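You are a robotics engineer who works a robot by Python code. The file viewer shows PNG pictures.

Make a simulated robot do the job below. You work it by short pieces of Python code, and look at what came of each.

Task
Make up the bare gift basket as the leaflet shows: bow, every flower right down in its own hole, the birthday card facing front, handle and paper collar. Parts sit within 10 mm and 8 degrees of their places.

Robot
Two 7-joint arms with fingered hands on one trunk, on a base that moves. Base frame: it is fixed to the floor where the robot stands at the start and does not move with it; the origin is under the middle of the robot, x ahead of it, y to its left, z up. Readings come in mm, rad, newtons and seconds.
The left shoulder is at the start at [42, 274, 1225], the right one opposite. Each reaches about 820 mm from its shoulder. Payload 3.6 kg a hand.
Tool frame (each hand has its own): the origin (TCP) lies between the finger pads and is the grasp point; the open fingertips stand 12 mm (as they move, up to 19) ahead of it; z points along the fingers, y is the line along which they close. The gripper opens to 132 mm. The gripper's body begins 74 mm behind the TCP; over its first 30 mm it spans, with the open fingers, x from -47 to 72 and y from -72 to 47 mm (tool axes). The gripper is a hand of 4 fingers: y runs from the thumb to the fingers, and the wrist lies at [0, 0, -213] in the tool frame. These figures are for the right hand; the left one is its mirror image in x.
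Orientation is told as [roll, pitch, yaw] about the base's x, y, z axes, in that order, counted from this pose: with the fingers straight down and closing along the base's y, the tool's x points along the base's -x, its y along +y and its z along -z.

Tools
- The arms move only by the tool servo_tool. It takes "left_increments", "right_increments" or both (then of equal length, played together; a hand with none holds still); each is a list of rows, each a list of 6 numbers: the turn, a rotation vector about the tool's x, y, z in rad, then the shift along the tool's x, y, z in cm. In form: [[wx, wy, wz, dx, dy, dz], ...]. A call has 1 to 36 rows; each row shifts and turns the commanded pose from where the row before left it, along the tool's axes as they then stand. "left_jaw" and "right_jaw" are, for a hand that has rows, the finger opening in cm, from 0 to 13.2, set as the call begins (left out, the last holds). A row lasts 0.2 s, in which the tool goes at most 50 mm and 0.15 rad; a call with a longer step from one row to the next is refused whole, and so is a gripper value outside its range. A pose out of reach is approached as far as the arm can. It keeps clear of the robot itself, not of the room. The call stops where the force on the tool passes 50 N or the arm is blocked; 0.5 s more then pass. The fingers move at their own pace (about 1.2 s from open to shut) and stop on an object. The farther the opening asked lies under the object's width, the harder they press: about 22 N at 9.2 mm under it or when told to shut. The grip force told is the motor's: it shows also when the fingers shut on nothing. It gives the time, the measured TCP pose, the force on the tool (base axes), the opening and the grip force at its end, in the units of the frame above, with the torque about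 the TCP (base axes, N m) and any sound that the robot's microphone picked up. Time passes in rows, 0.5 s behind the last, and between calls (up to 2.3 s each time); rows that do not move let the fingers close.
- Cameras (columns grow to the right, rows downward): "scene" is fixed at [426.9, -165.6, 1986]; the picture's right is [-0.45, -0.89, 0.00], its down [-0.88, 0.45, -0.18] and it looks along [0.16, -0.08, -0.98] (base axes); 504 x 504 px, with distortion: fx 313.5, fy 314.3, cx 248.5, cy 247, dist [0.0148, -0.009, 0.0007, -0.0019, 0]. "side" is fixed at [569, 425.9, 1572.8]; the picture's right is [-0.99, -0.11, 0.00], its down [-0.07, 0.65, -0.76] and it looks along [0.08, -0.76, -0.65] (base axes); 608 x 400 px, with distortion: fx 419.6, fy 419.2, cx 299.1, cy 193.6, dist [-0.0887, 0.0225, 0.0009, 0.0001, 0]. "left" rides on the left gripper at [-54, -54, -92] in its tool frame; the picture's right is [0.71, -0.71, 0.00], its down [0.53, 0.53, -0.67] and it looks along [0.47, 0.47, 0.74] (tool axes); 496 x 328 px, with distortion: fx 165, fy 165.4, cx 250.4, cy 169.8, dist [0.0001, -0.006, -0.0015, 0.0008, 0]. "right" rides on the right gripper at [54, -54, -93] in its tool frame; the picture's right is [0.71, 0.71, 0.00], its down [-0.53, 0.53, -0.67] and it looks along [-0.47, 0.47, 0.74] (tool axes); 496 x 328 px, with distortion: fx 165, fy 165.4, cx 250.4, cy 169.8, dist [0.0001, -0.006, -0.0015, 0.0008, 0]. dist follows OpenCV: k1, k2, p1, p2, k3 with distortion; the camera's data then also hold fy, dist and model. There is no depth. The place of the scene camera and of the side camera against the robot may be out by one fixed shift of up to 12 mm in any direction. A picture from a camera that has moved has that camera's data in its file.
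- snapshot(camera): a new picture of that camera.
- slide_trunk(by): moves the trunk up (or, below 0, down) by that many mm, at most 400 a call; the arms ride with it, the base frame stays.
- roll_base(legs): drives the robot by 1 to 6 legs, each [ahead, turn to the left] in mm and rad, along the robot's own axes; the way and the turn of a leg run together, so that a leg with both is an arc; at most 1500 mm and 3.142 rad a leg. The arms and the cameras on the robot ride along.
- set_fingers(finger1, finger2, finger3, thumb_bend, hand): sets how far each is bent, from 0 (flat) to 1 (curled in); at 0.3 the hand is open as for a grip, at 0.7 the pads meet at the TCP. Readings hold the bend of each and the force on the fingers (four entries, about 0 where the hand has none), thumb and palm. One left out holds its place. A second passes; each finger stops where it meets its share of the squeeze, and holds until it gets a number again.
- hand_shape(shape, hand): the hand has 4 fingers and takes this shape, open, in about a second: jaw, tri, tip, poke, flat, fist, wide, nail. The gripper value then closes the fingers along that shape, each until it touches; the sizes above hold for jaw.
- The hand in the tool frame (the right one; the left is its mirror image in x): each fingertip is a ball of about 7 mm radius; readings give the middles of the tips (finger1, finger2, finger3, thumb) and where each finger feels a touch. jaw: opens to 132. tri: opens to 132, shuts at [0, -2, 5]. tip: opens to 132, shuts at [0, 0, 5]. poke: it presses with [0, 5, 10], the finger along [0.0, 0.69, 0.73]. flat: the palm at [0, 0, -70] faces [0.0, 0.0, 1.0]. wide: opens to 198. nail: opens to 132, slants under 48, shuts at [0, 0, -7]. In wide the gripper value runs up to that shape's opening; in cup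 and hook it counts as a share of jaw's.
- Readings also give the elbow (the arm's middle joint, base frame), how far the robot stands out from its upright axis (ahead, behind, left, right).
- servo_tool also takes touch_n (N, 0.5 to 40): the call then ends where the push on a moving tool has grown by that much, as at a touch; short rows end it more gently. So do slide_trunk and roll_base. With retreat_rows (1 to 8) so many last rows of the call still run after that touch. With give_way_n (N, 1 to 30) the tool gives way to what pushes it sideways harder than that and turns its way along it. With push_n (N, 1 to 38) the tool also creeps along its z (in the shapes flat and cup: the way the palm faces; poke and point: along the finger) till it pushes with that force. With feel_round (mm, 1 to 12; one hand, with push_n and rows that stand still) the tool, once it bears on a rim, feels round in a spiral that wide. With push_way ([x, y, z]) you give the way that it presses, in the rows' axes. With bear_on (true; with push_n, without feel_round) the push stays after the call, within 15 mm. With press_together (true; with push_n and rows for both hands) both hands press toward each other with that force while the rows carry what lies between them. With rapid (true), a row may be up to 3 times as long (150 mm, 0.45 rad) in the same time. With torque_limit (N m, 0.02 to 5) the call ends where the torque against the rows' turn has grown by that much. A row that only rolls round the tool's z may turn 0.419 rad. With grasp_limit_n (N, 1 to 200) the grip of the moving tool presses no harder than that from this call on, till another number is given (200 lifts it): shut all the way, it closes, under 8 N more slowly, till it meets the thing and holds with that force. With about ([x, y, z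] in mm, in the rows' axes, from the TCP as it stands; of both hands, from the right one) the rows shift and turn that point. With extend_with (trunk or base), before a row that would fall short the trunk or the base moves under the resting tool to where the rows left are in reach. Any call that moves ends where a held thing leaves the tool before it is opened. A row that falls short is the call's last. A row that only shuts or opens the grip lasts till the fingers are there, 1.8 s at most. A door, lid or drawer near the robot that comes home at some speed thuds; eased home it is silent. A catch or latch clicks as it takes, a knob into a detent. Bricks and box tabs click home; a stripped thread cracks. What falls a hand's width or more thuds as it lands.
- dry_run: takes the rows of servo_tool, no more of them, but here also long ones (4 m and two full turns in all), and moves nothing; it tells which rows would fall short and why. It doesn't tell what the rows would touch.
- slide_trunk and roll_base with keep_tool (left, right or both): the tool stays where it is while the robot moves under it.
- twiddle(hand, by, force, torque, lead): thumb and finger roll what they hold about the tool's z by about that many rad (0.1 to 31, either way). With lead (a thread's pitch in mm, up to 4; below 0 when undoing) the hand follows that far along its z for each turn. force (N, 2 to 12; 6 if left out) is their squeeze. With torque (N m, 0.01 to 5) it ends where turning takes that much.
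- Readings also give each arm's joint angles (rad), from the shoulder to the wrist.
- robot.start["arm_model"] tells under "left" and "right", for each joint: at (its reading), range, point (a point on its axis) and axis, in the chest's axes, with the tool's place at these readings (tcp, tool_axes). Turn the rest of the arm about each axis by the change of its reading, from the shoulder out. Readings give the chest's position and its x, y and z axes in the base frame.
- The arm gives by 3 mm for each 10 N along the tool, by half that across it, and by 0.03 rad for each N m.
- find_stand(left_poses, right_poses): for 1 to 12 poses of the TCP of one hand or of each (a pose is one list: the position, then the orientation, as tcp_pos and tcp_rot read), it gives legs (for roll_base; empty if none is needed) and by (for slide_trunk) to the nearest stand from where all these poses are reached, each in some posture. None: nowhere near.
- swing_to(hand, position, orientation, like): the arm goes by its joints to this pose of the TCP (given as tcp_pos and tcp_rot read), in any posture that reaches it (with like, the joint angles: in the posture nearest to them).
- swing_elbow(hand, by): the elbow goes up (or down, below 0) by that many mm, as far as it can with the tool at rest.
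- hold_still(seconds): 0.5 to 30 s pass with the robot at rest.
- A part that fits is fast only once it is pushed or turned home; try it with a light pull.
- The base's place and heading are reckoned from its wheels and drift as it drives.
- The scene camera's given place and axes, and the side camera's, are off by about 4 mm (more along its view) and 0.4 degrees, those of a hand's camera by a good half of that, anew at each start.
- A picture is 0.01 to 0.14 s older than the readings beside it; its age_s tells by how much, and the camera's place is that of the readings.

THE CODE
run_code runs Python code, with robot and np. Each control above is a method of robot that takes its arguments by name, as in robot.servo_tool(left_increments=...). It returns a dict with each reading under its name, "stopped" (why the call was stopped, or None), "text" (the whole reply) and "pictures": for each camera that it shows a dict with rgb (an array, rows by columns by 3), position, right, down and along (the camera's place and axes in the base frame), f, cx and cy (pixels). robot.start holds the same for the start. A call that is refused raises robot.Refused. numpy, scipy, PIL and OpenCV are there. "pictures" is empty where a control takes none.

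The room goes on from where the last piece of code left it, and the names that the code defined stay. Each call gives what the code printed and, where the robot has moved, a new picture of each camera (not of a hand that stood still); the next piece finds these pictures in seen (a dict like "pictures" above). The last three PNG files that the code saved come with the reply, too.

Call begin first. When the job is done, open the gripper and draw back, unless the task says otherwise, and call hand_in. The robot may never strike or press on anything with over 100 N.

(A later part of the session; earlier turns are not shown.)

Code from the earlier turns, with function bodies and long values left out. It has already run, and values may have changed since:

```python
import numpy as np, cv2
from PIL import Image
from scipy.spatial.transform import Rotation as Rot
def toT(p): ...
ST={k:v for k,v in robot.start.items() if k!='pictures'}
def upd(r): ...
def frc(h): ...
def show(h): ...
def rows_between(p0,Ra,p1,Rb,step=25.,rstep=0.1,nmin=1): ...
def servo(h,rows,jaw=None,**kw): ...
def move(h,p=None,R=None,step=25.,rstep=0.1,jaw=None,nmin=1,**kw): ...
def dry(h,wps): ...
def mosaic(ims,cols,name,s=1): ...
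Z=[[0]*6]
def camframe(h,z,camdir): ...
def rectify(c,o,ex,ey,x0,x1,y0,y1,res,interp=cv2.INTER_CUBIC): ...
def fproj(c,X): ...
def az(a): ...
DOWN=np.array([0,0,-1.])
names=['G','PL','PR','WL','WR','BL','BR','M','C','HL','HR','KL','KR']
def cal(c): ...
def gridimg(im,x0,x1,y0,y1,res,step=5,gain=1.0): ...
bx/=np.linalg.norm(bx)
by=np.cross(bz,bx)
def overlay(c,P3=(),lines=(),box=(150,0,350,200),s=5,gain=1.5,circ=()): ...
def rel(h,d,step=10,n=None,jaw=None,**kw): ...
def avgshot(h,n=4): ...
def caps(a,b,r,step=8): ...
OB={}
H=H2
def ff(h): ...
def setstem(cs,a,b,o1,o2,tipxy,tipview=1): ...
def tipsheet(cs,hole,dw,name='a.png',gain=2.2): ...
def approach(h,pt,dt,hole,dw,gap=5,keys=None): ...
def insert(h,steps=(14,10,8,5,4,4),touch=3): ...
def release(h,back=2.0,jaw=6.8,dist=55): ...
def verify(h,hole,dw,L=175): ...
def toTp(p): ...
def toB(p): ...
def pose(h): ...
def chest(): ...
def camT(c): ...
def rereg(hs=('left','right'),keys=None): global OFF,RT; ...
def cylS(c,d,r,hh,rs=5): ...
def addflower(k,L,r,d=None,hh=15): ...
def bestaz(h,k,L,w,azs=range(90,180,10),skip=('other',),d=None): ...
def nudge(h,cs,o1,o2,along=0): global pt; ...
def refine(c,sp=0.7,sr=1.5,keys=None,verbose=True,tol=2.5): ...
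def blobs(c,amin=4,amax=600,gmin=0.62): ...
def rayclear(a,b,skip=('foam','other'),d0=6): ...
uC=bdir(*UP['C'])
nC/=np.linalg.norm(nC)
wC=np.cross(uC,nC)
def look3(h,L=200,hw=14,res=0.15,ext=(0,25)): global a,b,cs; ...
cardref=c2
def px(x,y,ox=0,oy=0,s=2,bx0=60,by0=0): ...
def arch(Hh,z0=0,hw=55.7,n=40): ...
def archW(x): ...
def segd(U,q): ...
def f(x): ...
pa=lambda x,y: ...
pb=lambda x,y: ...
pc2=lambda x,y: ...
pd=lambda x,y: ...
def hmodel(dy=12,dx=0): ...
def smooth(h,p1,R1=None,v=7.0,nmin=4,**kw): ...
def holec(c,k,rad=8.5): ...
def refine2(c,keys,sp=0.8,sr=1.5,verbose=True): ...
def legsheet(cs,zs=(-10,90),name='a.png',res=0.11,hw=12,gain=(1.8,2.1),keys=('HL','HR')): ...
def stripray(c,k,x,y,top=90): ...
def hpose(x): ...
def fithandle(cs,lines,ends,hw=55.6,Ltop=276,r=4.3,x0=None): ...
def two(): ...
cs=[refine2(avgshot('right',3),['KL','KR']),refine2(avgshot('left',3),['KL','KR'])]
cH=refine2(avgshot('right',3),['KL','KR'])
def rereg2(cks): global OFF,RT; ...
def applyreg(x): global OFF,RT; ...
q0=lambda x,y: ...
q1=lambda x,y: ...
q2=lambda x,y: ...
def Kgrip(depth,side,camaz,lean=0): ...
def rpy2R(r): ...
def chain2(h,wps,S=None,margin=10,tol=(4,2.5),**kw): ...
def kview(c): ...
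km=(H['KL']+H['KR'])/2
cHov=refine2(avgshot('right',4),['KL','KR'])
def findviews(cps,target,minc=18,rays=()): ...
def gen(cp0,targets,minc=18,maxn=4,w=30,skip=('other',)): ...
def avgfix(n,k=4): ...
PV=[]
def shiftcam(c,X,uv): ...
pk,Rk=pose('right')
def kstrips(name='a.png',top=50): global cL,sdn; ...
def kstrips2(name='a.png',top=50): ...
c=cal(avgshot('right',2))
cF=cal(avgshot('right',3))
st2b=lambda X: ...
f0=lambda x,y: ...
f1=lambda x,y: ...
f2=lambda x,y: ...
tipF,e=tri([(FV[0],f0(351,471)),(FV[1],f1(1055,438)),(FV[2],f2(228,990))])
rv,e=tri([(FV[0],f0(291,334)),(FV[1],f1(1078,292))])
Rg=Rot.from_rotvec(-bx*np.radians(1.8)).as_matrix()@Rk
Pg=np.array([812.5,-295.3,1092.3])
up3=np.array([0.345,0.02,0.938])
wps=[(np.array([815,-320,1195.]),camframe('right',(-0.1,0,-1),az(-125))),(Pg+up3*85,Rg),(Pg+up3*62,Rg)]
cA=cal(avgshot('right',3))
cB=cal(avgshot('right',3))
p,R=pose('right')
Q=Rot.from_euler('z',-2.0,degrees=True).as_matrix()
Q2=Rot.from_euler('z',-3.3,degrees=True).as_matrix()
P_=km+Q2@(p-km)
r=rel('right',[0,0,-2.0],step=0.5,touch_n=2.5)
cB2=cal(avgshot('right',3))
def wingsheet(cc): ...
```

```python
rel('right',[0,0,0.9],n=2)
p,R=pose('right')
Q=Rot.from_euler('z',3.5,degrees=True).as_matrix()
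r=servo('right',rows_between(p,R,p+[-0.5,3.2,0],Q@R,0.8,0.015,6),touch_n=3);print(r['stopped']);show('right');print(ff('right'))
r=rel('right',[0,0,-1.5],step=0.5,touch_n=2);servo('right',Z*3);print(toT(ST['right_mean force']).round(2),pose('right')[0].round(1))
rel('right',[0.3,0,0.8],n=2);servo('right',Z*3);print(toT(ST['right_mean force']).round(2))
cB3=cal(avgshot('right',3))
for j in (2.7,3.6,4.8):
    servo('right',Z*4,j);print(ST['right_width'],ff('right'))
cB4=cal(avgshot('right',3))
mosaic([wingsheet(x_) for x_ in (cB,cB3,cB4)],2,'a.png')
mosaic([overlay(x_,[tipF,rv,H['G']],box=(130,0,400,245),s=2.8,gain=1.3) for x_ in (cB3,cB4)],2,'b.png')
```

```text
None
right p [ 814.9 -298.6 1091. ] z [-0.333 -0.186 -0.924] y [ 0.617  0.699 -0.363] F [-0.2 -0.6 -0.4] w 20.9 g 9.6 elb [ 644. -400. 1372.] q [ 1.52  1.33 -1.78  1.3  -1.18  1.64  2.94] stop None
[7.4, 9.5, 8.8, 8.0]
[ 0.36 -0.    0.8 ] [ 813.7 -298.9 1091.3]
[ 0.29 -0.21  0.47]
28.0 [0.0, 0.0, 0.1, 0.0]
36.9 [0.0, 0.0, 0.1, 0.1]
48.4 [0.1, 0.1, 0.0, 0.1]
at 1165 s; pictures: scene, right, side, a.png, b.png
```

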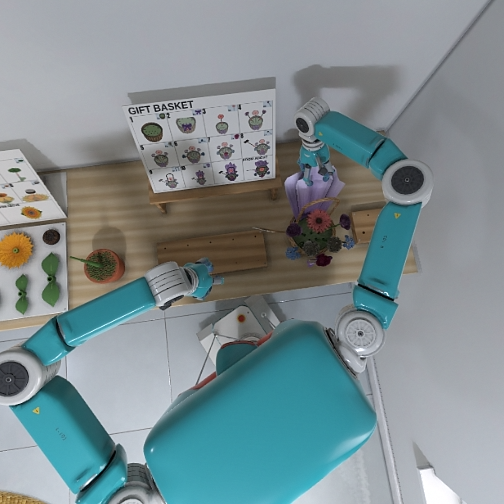

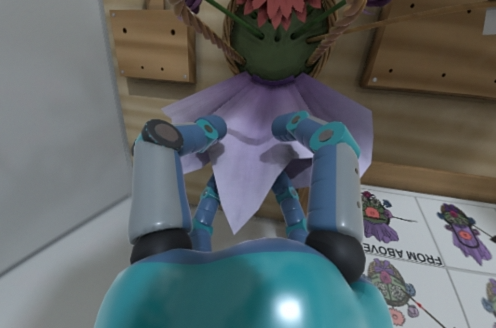

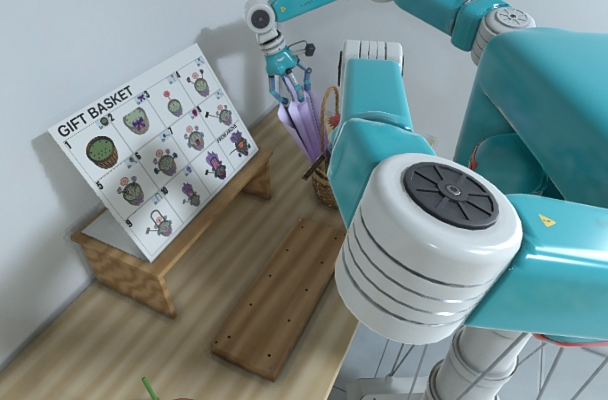

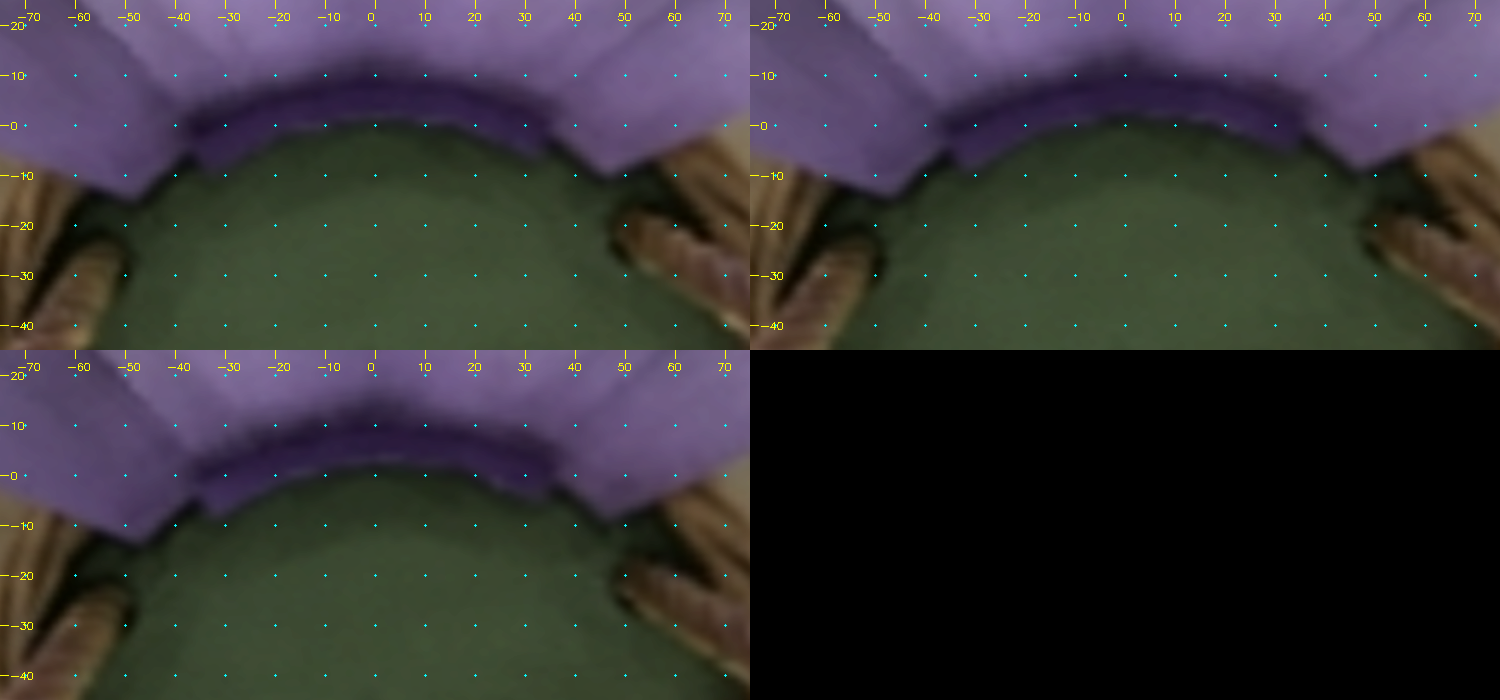

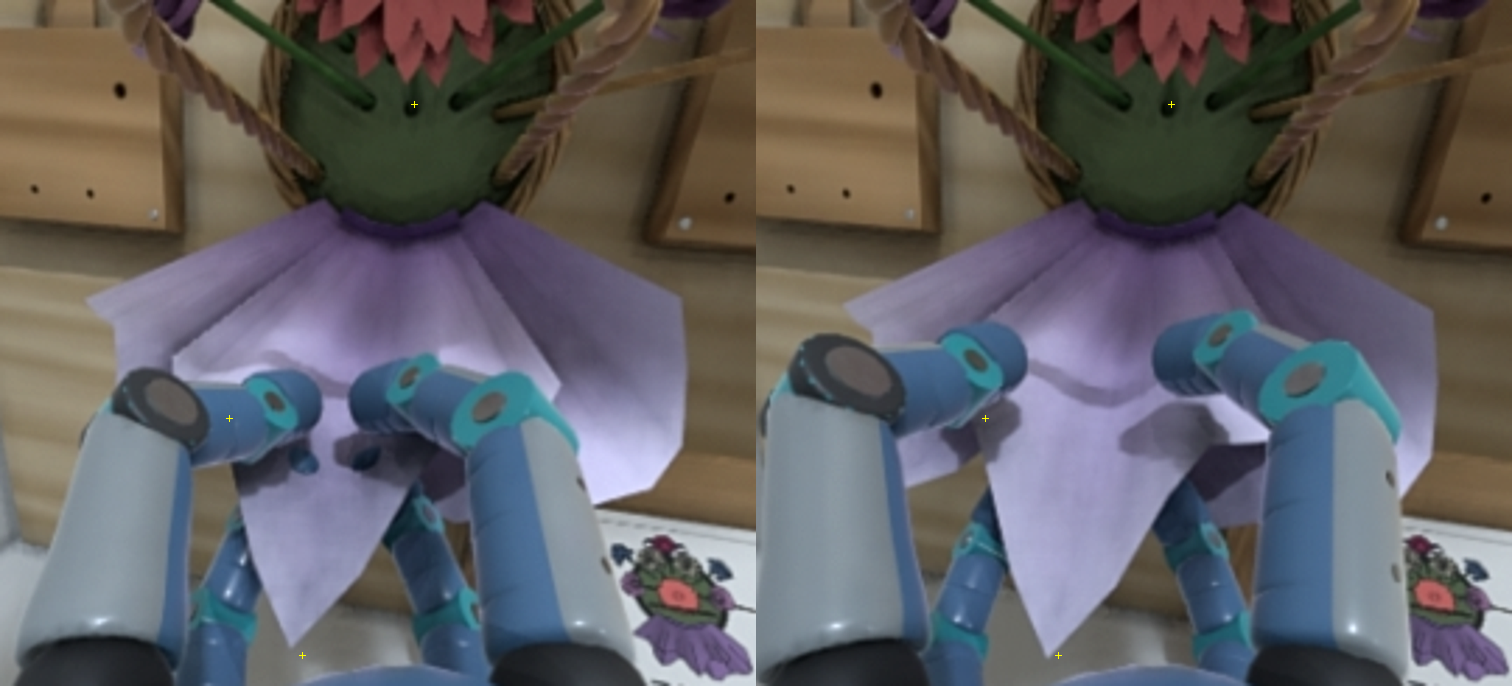

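```python
r=rel('right',up3*35,step=4,touch_n=1.8);print(ff('right'))
r=rel('right',up3*35,step=5,touch_n=1.8);print(ff('right'))
cG1=cal(avgshot('right',3))
OB['collar'][:,:3]=(OB['collar'][:,:3]-km)@Rot.from_euler('z',2.7,degrees=True).as_matrix().T+km+[3,0,0]
wps=[(np.array([815,-320,1205.]),camframe('right',(-0.1,0,-1),az(-125))),(np.array([720,-330,1215.]),camframe('right',DOWN,az(-70))),(np.array([610,-301,1210.]),camframe('right',(0.15,0,-1),az(0)))]
ok=chain2('right',wps,margin=8);show('right')
cT=cal(avgshot('right',4))
Image.fromarray(overlay(cT,[H[k] for k in names],box=(110,0,390,170),s=5,gain=1.3)).save('a.png')
```

```text
[0.1, 0.0, 0.0, 0.0]
[0.1, 0.0, 0.0, 0.0]
[('collar', 11), ('handle', 73), ('leaf', 97)] every row is in reach
right p [ 610.4 -300.8 1210.4] z [ 0.149  0.002 -0.989] y [-0.699 -0.707 -0.106] F [ 0.4 -0.2  0.2] w 48.4 g 0.0 elb [ 401. -526. 1461.] q [ 1.04  2.31 -0.83  2.51 -1.12  1.3   0.24] stop None
at 1178 s; pictures: scene, right, side, a.png
```

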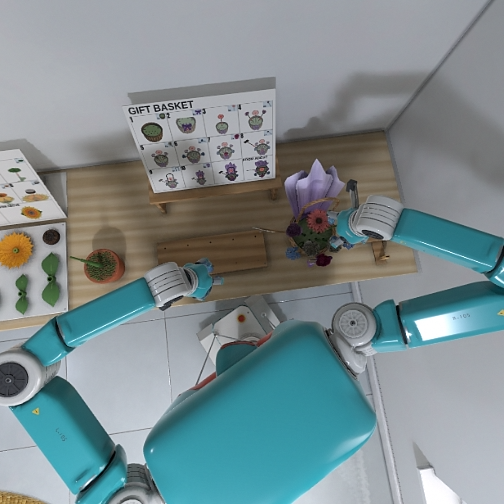

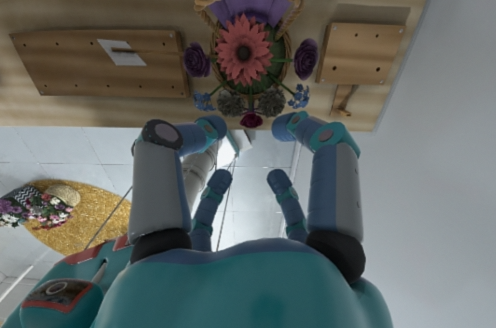

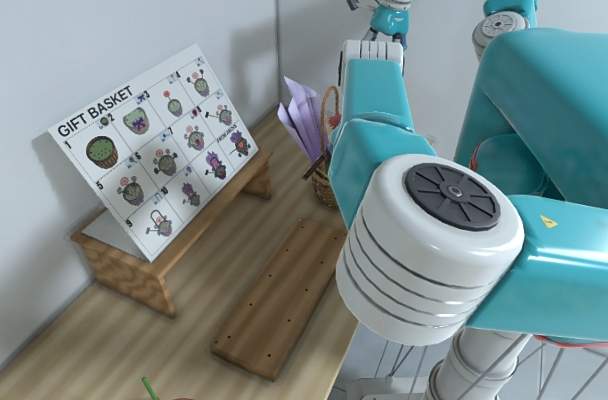

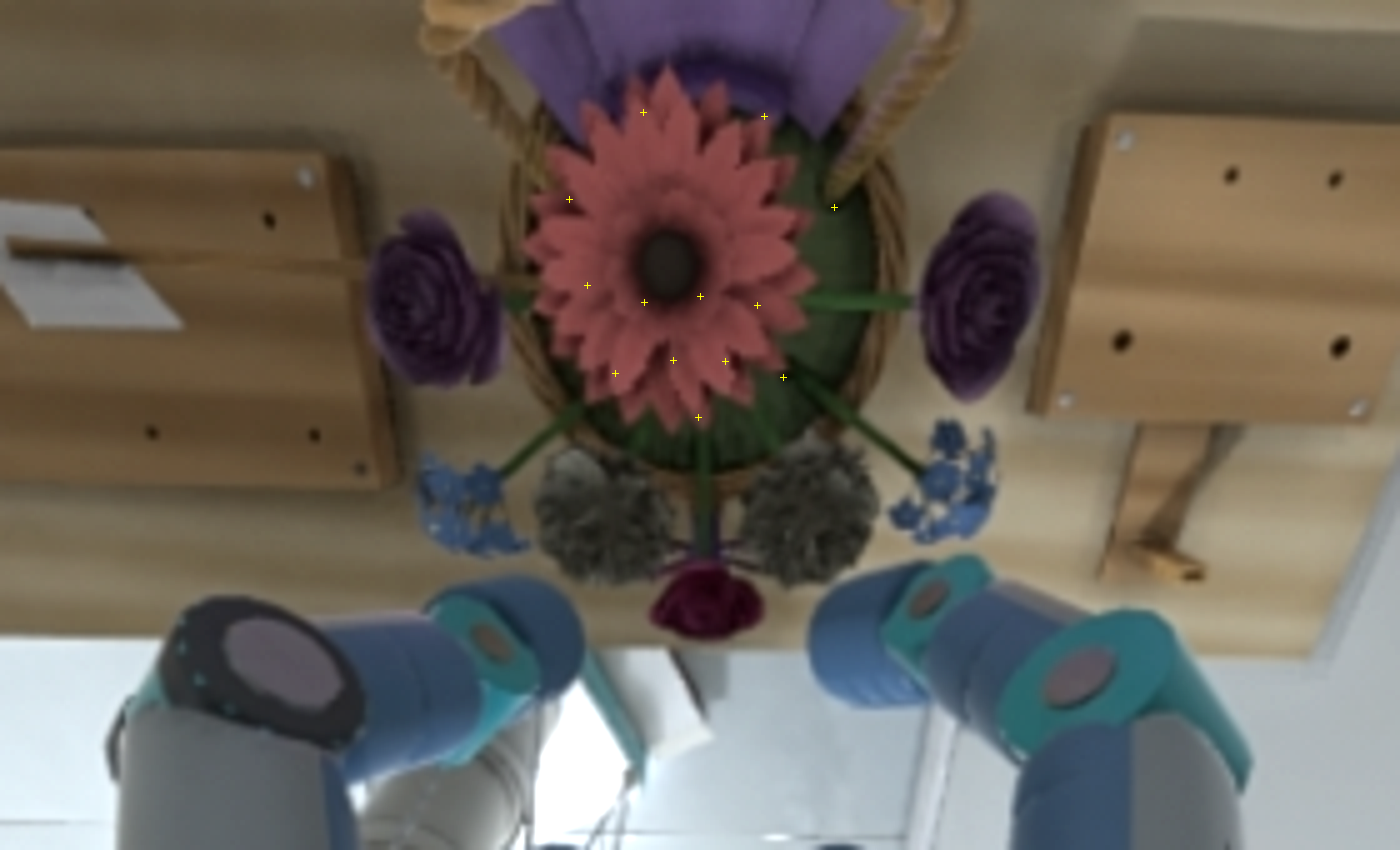

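```python
def cardpts(ang,yaw=2.7,shift=(2.5,0,0),lean=1.3):
    Qy=Rot.from_euler('z',yaw,degrees=True).as_matrix()
    Ql=Rot.from_rotvec(np.cross(uC,[0,0,-1.])/np.linalg.norm(np.cross(uC,[0,0,-1.]))*np.radians(lean)).as_matrix()
    Qa=Rot.from_rotvec(-uC*np.radians(ang)).as_matrix()
    pts=[uC*(217-k)+wC*s_*36.7+nC*3.3 for k,s_ in ((0,1),(0,-1),(35,-1),(35,1),(0,1))]
    pts=np.array([Ql@Qa@q+H['C'] for q in pts])
    return (pts-H['G'])@Qy.T+H['G']+shift
ims=[]
for ang in (0,25,40):
    ims.append(overlay(cT,lines=[cardpts(ang)],box=(80,25,170,85),s=5.5,gain=1.4))
for ang in (0,25,40):
    ims.append(overlay(cal(PV[1]),lines=[cardpts(ang,0,(0,0,0))],box=(350,110,480,200),s=3.8,gain=1.8))
for ang in (0,25,40):
    ims.append(overlay(cF,lines=[cardpts(ang)],box=(410,0,496,50),s=5.5,gain=1.4))
mosaic(ims,3,'a.png')
```

```text
at 1178 s; pictures: a.png
```

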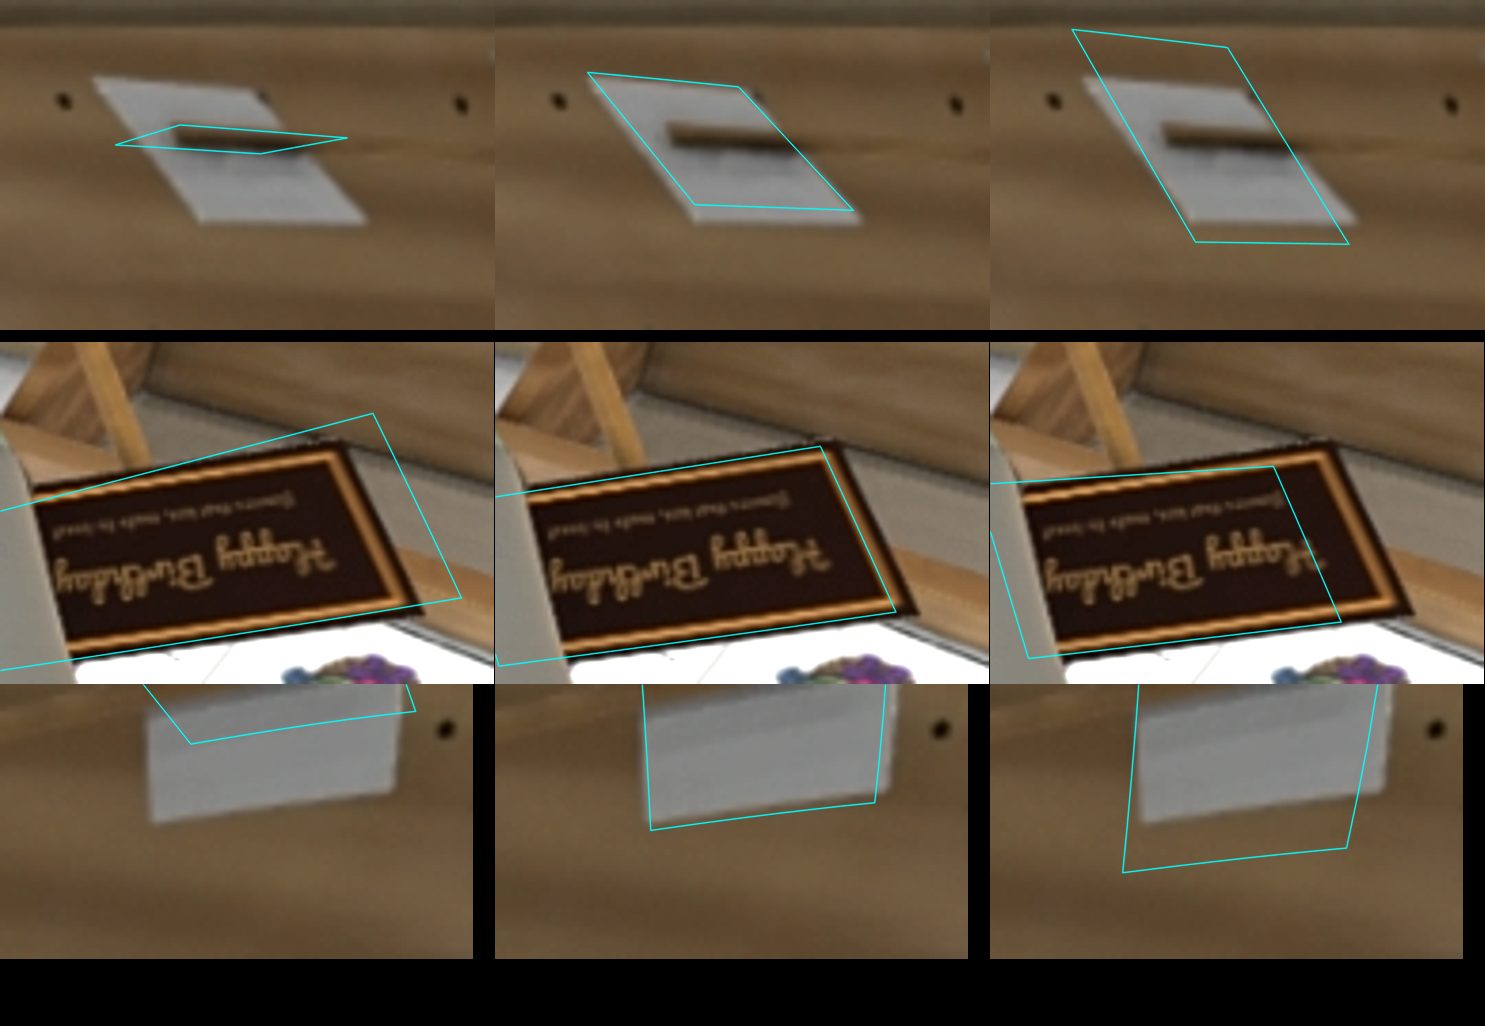

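```python
def fitcard(c_,yaw=0,shift=(0,0,0)):
    ctr=fproj(c_,cardpts(15,yaw,shift)).mean(0);x0,y0=int(ctr[0])-45,int(ctr[1])-45
    s_=4;im=np.array(Image.fromarray(c_['rgb']).crop((x0,y0,x0+90,y0+90)).resize((360,360),Image.BICUBIC)).astype(float)
    sat=(im.max(2)-im.min(2))/(im.max(2)+1);m=(sat<0.17)&(im.max(2)>70)
    valid=np.array(Image.fromarray(np.full(c_['rgb'].shape[:2],255,np.uint8)).crop((x0,y0,x0+90,y0+90)).resize((360,360)))>200
    best=(-1,)
    for ang in np.arange(-6,40,1.):
        U=(fproj(c_,cardpts(ang,yaw,shift)[:4])-[x0,y0]+.5)*s_-.5
        M=np.zeros((360,360),np.uint8);cv2.fillPoly(M,[np.round(U*16).astype(np.int32)],1,8,4)
        D=cv2.dilate(M,np.ones((25,25),np.uint8))
        for dx in range(-10,11,2):
            for dy in range(-10,11,2):
                Ms=np.roll(M,(dy,dx),(0,1)).astype(bool)&valid;Ds=np.roll(D,(dy,dx),(0,1)).astype(bool)&valid
                sc_=(Ms&m).sum()/max(1,(Ms|(m&Ds)).sum())
                if sc_>best[0]:best=(sc_,ang,dx/4,dy/4)
    return best,overlay(c_,lines=[cardpts(best[1],yaw,shift)],box=(x0,y0,x0+90,y0+90),s=3.5,gain=1.3)
ims=[]
for nm,c_,yw in (('953-971 cs0',cs[0],0),('979 cH',cH,0),('1077 cHov',cHov,0),('1123 cF',cF,2.7),('1139 cA',cA,2.7),('1170 cG1',cG1,2.7),('1178 cT',cT,2.7)):
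    b_,im=fitcard(c_,yw,(2.5,0,0) if yw else (0,0,0));print(nm,np.round(b_,2));ims.append(im)
ims.append(overlay(cardref,lines=[cardpts(2,0,(0,0,0))],box=(205,62,295,152),s=3.5,gain=1.3))
mosaic(ims,4,'a.png')
```

```text
953-971 cs0 [ 0.52 31.    2.5   2.5 ]
979 cH [ 0.17 10.   -2.5  -2.5 ]
1077 cHov [ 0.73 26.    2.5  -1.  ]
1123 cF [ 0.88 17.    0.5   2.5 ]
1139 cA [ 0.9 17.   0.   1.5]
1170 cG1 [ 0.82 25.    1.5  -0.5 ]
1178 cT [ 0.77 27.    0.    2.  ]
at 1178 s; pictures: a.png
```

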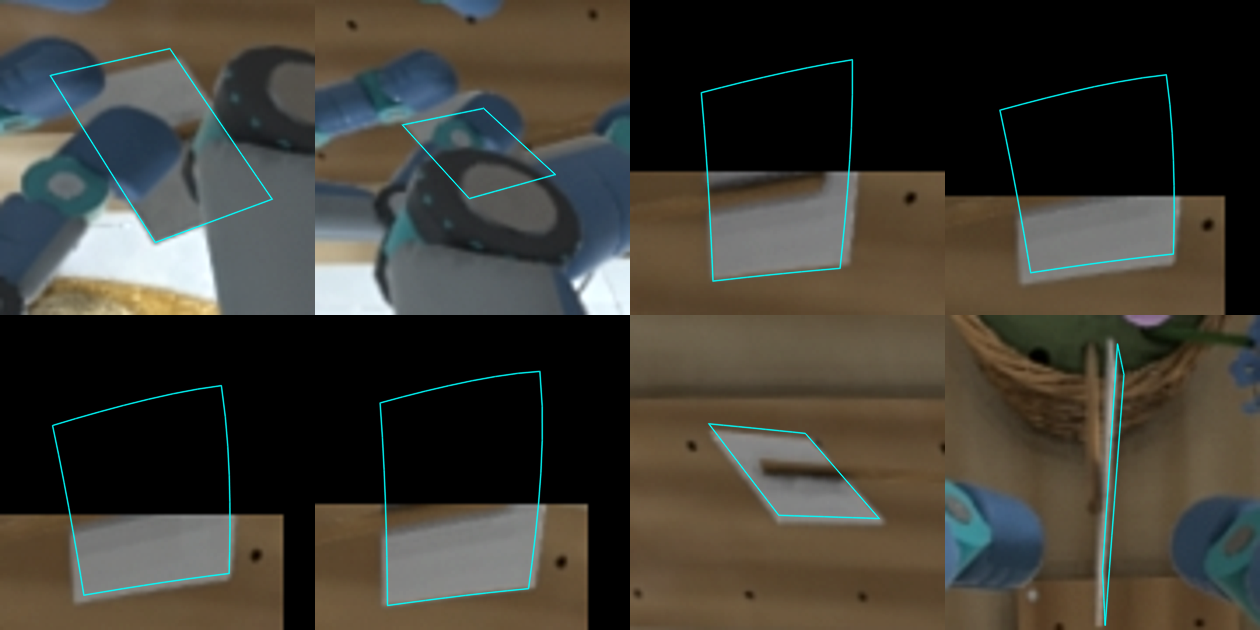

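```python
OB['f_C']=np.r_[caps(H['C'],cardpts(27)[:2].mean(0),3),np.concatenate([caps(cardpts(27)[0]*(1-t)+cardpts(27)[3]*t,cardpts(27)[1]*(1-t)+cardpts(27)[2]*t,3) for t in (0,0.33,0.66,1)])]
ok=chain2('right',[(np.array([660,-350,1230.]),camframe('right',DOWN,az(-10)))],margin=20)
cPre=cal(avgshot('right',3))
for k in ('S1','S2','R1'):
    X,d=holec(cPre,k,9);print(k,(X-H[k]).round(1),round(d,1))
r=upd(robot.roll_base(legs=[[0,-0.58]],keep_tool='right',touch_n=10));print(r['stopped'],chest()[0],np.arctan2(chest()[1][1,0],chest()[1][0,0]));show('right');show('left')
cPost=avgshot('right',3)
for k in ('S1','S2','R1'):
    X,d=holec(cal(cPost),k,11);print(k,(X-H[k]).round(1),round(d,1))
Image.fromarray(overlay(cal(cPost),[H[k] for k in ('S1','S2','R1','G')],box=(60,0,420,150),s=4,gain=1.3)).save('a.png')
```

```text
[('handle', 96), ('f_G', 152), ('collar', 162)] every row is in reach
S1 [-1.8 -0.8  0. ] 7.3
S2 [-1.7 -0.6  0. ] 6.9
R1 [-0.4 -1.1  0. ] 4.3
None [ 218.39     9.266 1293.1  ] -0.14639204550337434
right p [ 654.9 -353.7 1228.5] z [-0.003 -0.001 -1.   ] y [-0.822 -0.569  0.003] F [-0.7 -0.4 -0.3] w 48.4 g 0.1 elb [ 429. -502. 1337.] q [ 1.37  1.04 -0.84  1.57 -1.51  1.94  0.08] stop None
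left p [ 527.8 -133.4 1170.9] z [-0.081 -0.289 -0.954] y [-0.737 -0.627  0.253] F [-0.  -0.9  0.1] w 28.2 g 0.1 elb [ 596.  209. 1384.] q [ 1.77  0.39 -1.3   1.74  1.78 -1.22 -0.56] stop None
S1 [-3.8 -3.9  0. ] 7.4
S2 [-4.1 -3.8  0. ] 6.9
R1 [ 0.1 -4.2  0. ] 4.4
at 1186 s; pictures: scene, right, left, side, a.png
```

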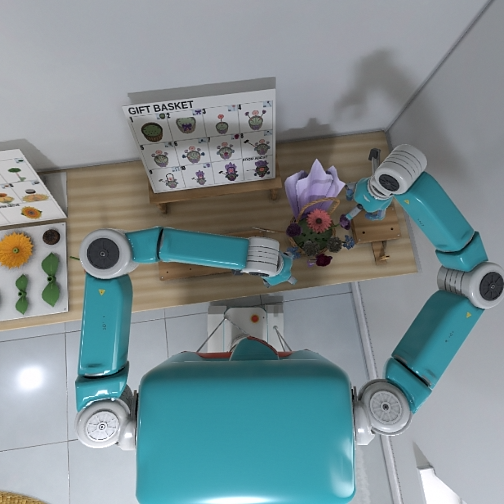

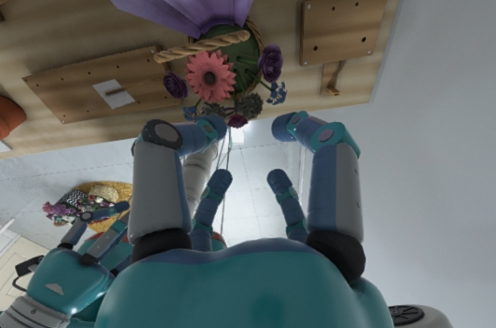

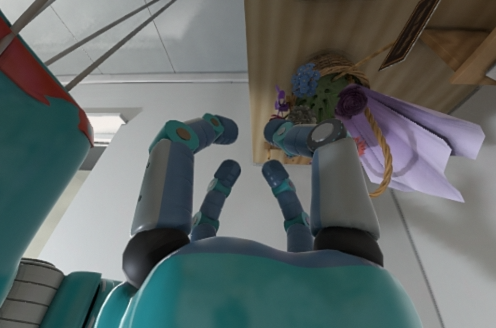

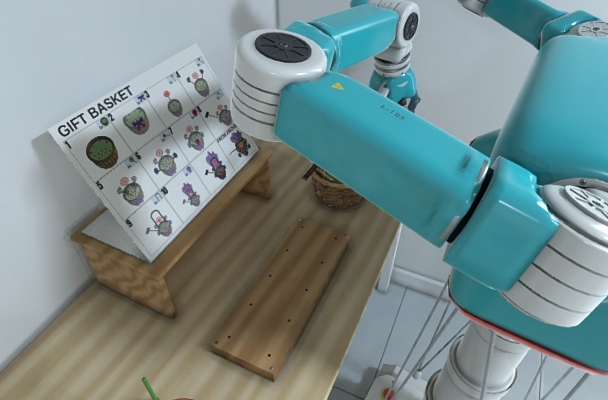

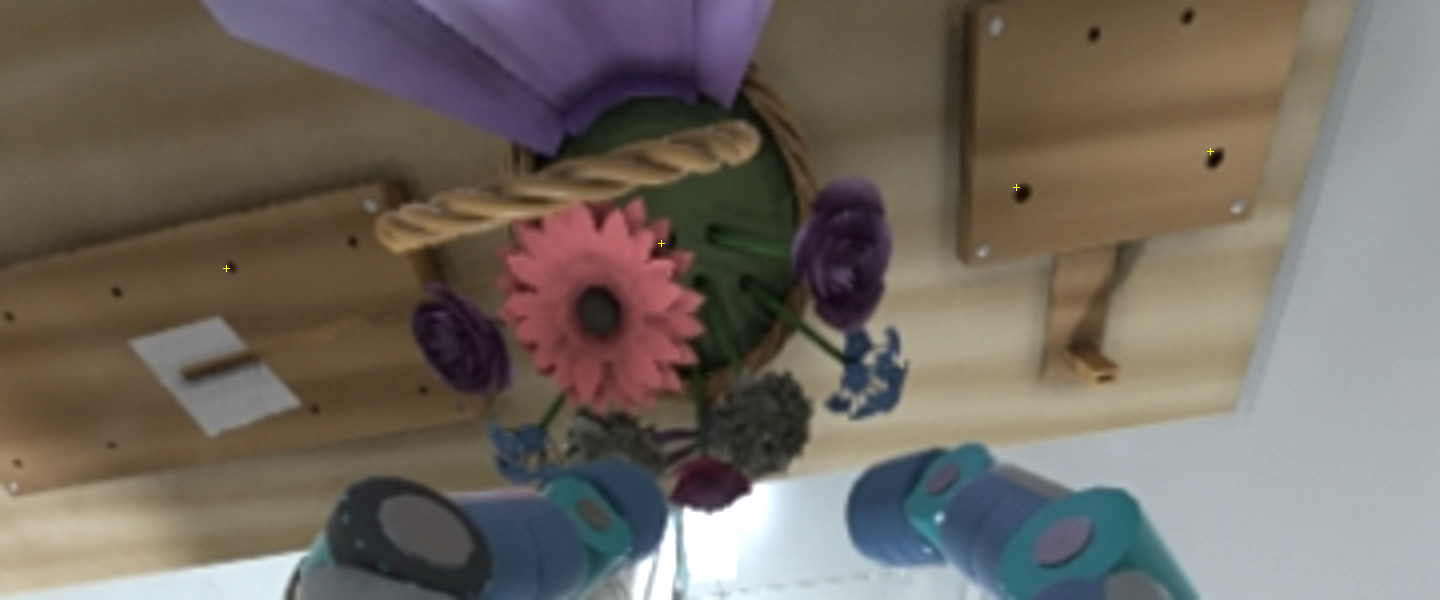

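```python
xr=rereg2([(cPost,['S1','S2','R1'])]);applyreg(xr)
Qy=Rot.from_euler('z',2.7,degrees=True).as_matrix()
u1=Qy@uC;w1=Qy@Rot.from_rotvec(-uC*np.radians(27)).as_matrix()@wC
ctr=cardpts(27)[:4].mean(0);print(ctr)
Rv1=camframe('left',-u1,w1)
pl,Rl=pose('left')
wps=[(np.array([560,-40,1180.]),camframe('left',[0,-0.3,-1],az(180))),(np.array([650,-20,1170.]),camframe('left',[0,-0.5,-1],az(225))),(ctr+u1*95,Rv1),(ctr+u1*62,Rv1)]
ok=chain2('left',wps,margin=15);show('left')
if ok:
    servo('left',Z*3,4.4)
    cL1=cal(avgshot('left',3));cR1=cal(avgshot('right',3))
    mosaic([overlay(cL1,[(H[k]-H['G'])@Qy.T+H['G']+[2.5,0,0] for k in ('C','HL','HR','G','PL')],lines=[cardpts(27)],box=(180,0,330,170),s=5,gain=1.7),overlay(cR1,lines=[cardpts(27)],box=(80,50,200,130),s=6,gain=1.4)],2,'a.png')
```

```text
{'S1': ([-3.8, -3.9], 7.4), 'S2': ([-4.1, -3.8], 6.9), 'R1': ([0.1, -4.2], 4.4)}
shift mm,mrad [1.9 3.9 7.1] rest [ 0.   0.  -0.   0.  -0.   0.1] cost 0.2
[ 683.753 -113.324 1022.575]
[('f_C', 31), ('f_PL', 118), ('handle', 141)] every row is in reach
left p [ 686.2  -72.1 1067.3] z [-0.04  -0.663 -0.747] y [ 0.944  0.219 -0.245] F [ 0.1  0.3 -0.4] w 28.2 g 0.1 elb [ 605.  338. 1298.] q [ 1.4   0.68 -1.46  1.61  1.83 -0.66  1.49] stop None
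at 1196 s; pictures: scene, left, side, a.png
```

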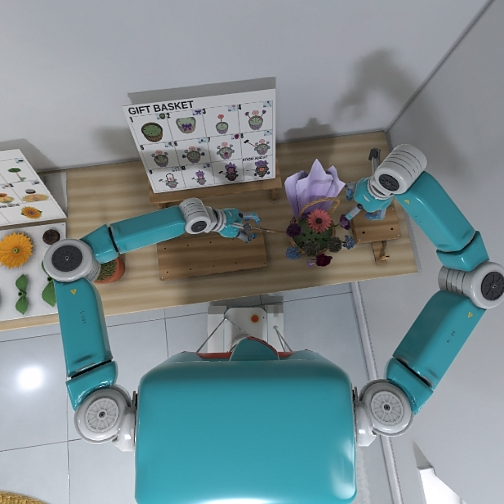

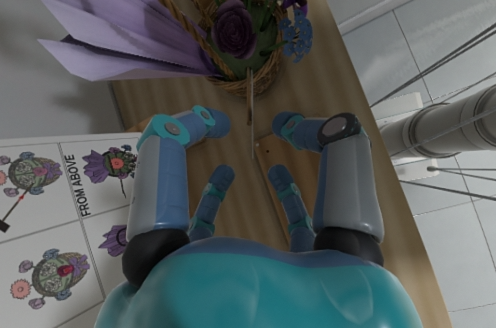

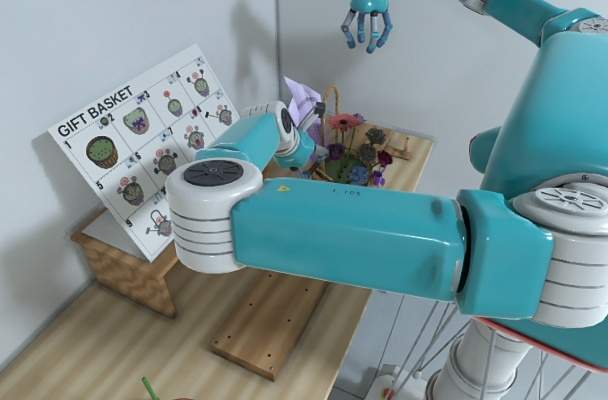

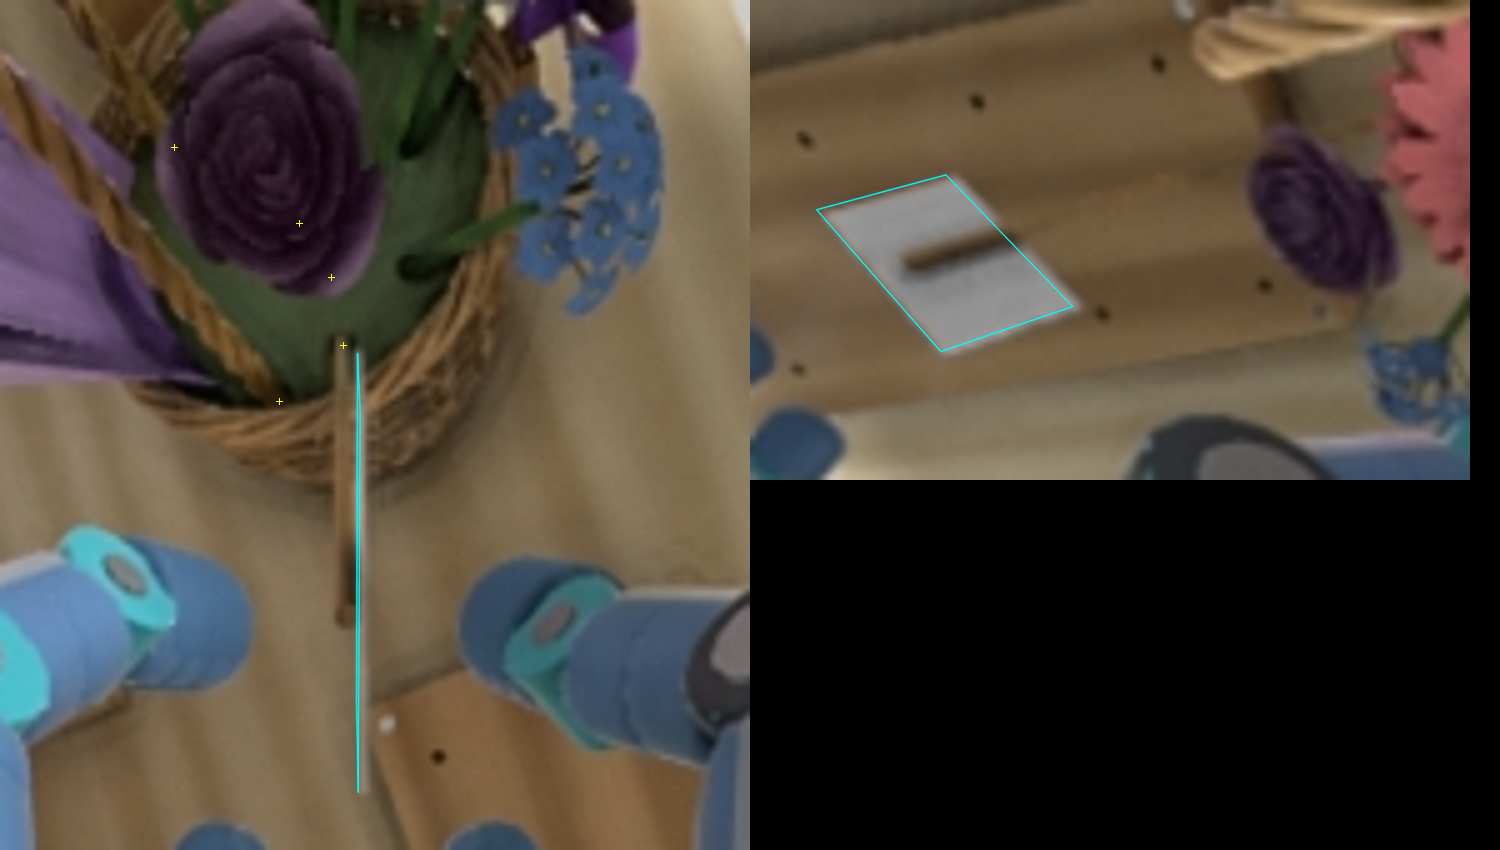

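```python
Cn=(H['C']-H['G'])@Qy.T+H['G']+[2.5,0,0]
cp4=cardpts(27);us=(cp4[0]+cp4[1]-cp4[2]-cp4[3]);us/=np.linalg.norm(us);ws=cp4[0]-cp4[1];ws/=np.linalg.norm(ws);ns=np.cross(ws,us);print(us,ws,ns)
Rv2=camframe('left',-us,ws);Pc2=ctr+us*4.5
r=move('left',Pc2+us*30,Rv2,step=8);r=rel('left',Pc2-pose('left')[0],step=4,touch_n=2);show('left');print(ff('left'))
def platesheet(c_,u_,w_,top_):
    n_=np.cross(w_,u_);p,R=c_['p'],c_['R']
    im=gridimg(rectify(c_,top_,w_,n_,-50,50,-14,14,0.07),-50,50,-14,14,0.07,5,1.6)
    q=p+R[:,2]*((top_-p)@R[:,2])-top_;cv2.drawMarker(im,(int((q@w_+50)/0.07),int((14-q@n_)/0.07)),(255,0,0),cv2.MARKER_CROSS,15,1)
    return im
cL2=cal(avgshot('left',3))
Image.fromarray(platesheet(cL2,us,ws,ctr+us*17.5)).save('a.png')
```

```text
[0.042 0.681 0.731] [-0.438 -0.645  0.626] [-0.898  0.346 -0.272]
left p [ 683.4 -108.9 1025.8] z [-0.041 -0.679 -0.733] y [ 0.944  0.215 -0.251] F [ 0.1 -0.3  0.9] w 42.2 g 0.1 elb [ 606.  301. 1261.] q [ 1.34  0.54 -1.48  1.48  1.78 -0.6   1.46] stop None
[0.0, 0.0, 0.0, 0.0]
at 1199 s; pictures: scene, left, side, a.png
```

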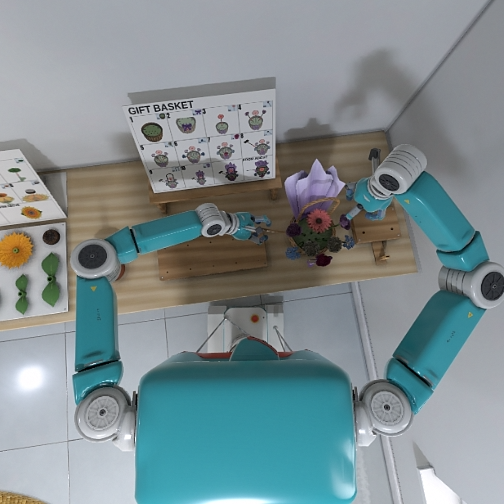

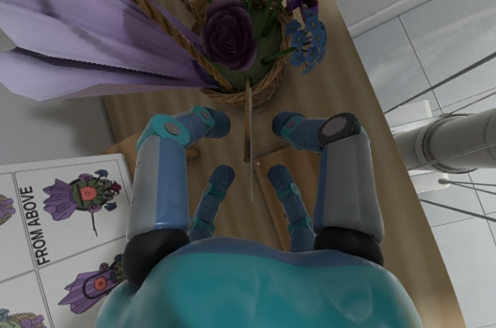

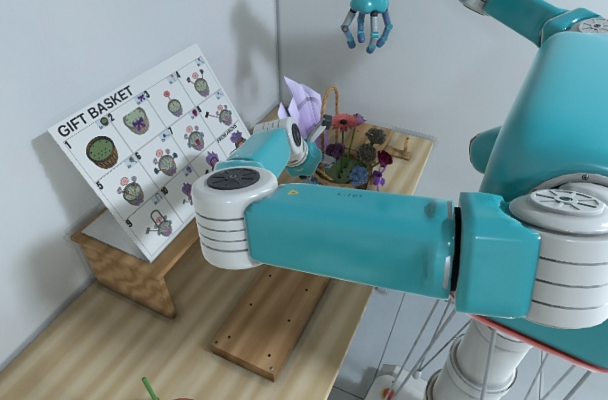

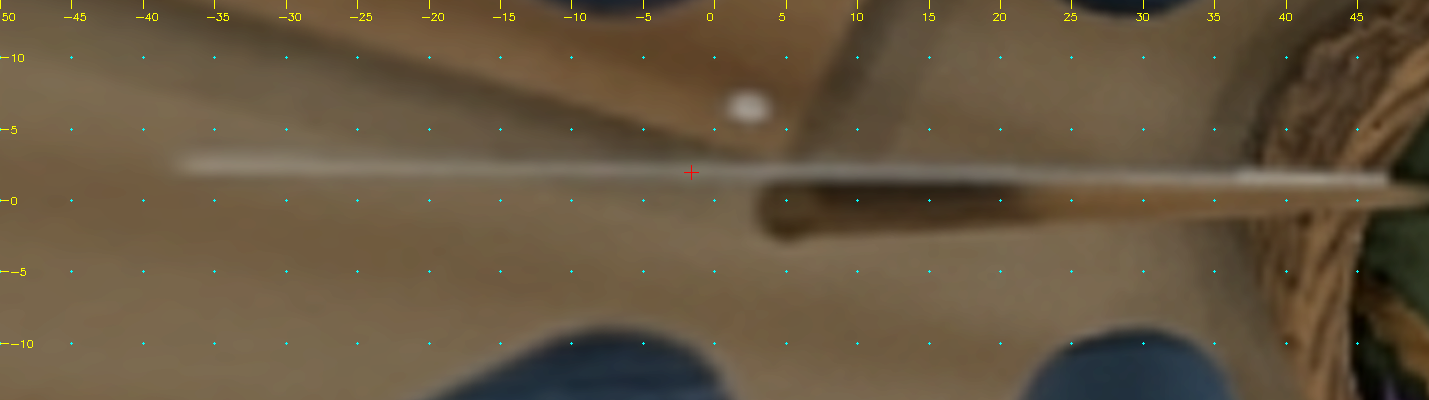

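```python
import inspect
print(pose('left'))
print(us,ws,ns,ctr,Pc2,Cn)
```

```text
(array([ 683.449, -108.901, 1025.8  ]), array([[-0.328,  0.944, -0.041],
       [ 0.702,  0.215, -0.679],
       [-0.632, -0.251, -0.733]]))
[0.042 0.681 0.731] [-0.438 -0.645  0.626] [-0.898  0.346 -0.272] [ 683.753 -113.324 1022.575] [ 683.94  -110.257 1025.863] [ 678.404 -250.415  877.701]
at 1199 s; pictures: none, as the robot has not moved
```

```python
p,R=pose('left')
move('left',p+1.5*ws-0.5*ns,R,step=3)
show('left')
for j in (2.6,1.8,1.3):
    r=servo('left',Z*2,j,grasp_limit_n=5);print(j,ST['left_width'],ff('left'),frc('left').round(1))
cL3=avgshot('left')
from PIL import Image
im=platesheet(cL3,us,ws,ctr+us*17.5)
Image.fromarray(im).save('ps.png')
Image.fromarray(cv2.resize(cL3['rgb'],None,fx=2.5,fy=2.5,interpolation=cv2.INTER_CUBIC)).save('l.png')
```

```text
left p [ 683.4 -110.3 1026.1] z [-0.041 -0.679 -0.733] y [ 0.944  0.215 -0.251] F [0.1 0.  0.2] w 42.2 g 0.1 elb [ 603.  300. 1265.] q [ 1.34  0.53 -1.48  1.48  1.78 -0.6   1.46] stop None
2.6 25.2 [0.0, 0.1, 0.1, 0.0] [-0.2 -0.9 -0.1]
1.8 18.4 [0.0, 0.1, 0.1, 0.1] [1.1 1.2 0.1]
1.3 15.4 [1.1, 0.9, 0.9, 0.1] [-0.8 -0.1  0.1]
Traceback (most recent call last):
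  File "code219", line 8, in <module>
    im=platesheet(cL3,us,ws,ctr+us*17.5)
  File "code217", line 6, in platesheet
    n_=np.cross(w_,u_);p,R=c_['p'],c_['R']
                           ~~^^^^^
KeyError: 'p'
at 1204 s; pictures: scene, left, side
```

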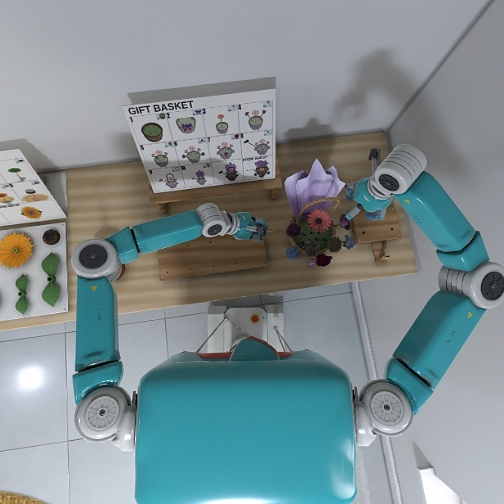

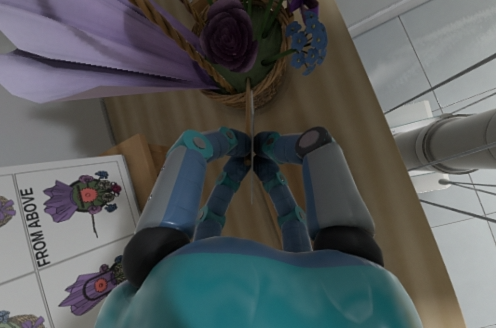

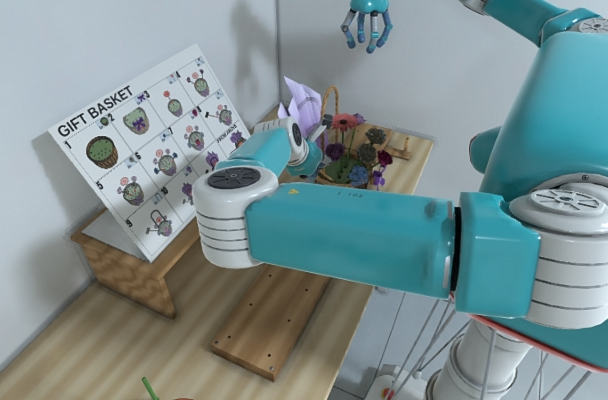

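```python
cL3=cal(cL3) if 'p' not in cL3 else cL3
im=platesheet(cL3,us,ws,ctr+us*17.5)
Image.fromarray(im).save('ps.png')
Image.fromarray(cv2.resize(cL3['rgb'][20:240,150:350],None,fx=5,fy=5,interpolation=cv2.INTER_CUBIC)).save('l.png')
print(ST['left_fingertips'],ST['left_bend'])
p,R=pose('left');print(R.T@ns,R.T@ws)
```

```text
[[-9.7, 0.1, 4.0], [0.1, 9.5, 3.4], [8.8, -0.7, 2.3], [-0.1, -10.7, 2.9]] [0.69, 0.7, 0.7, 0.65]
[ 0.709 -0.705  0.001] [-0.705 -0.709 -0.004]
at 1204 s; pictures: ps.png, l.png
```

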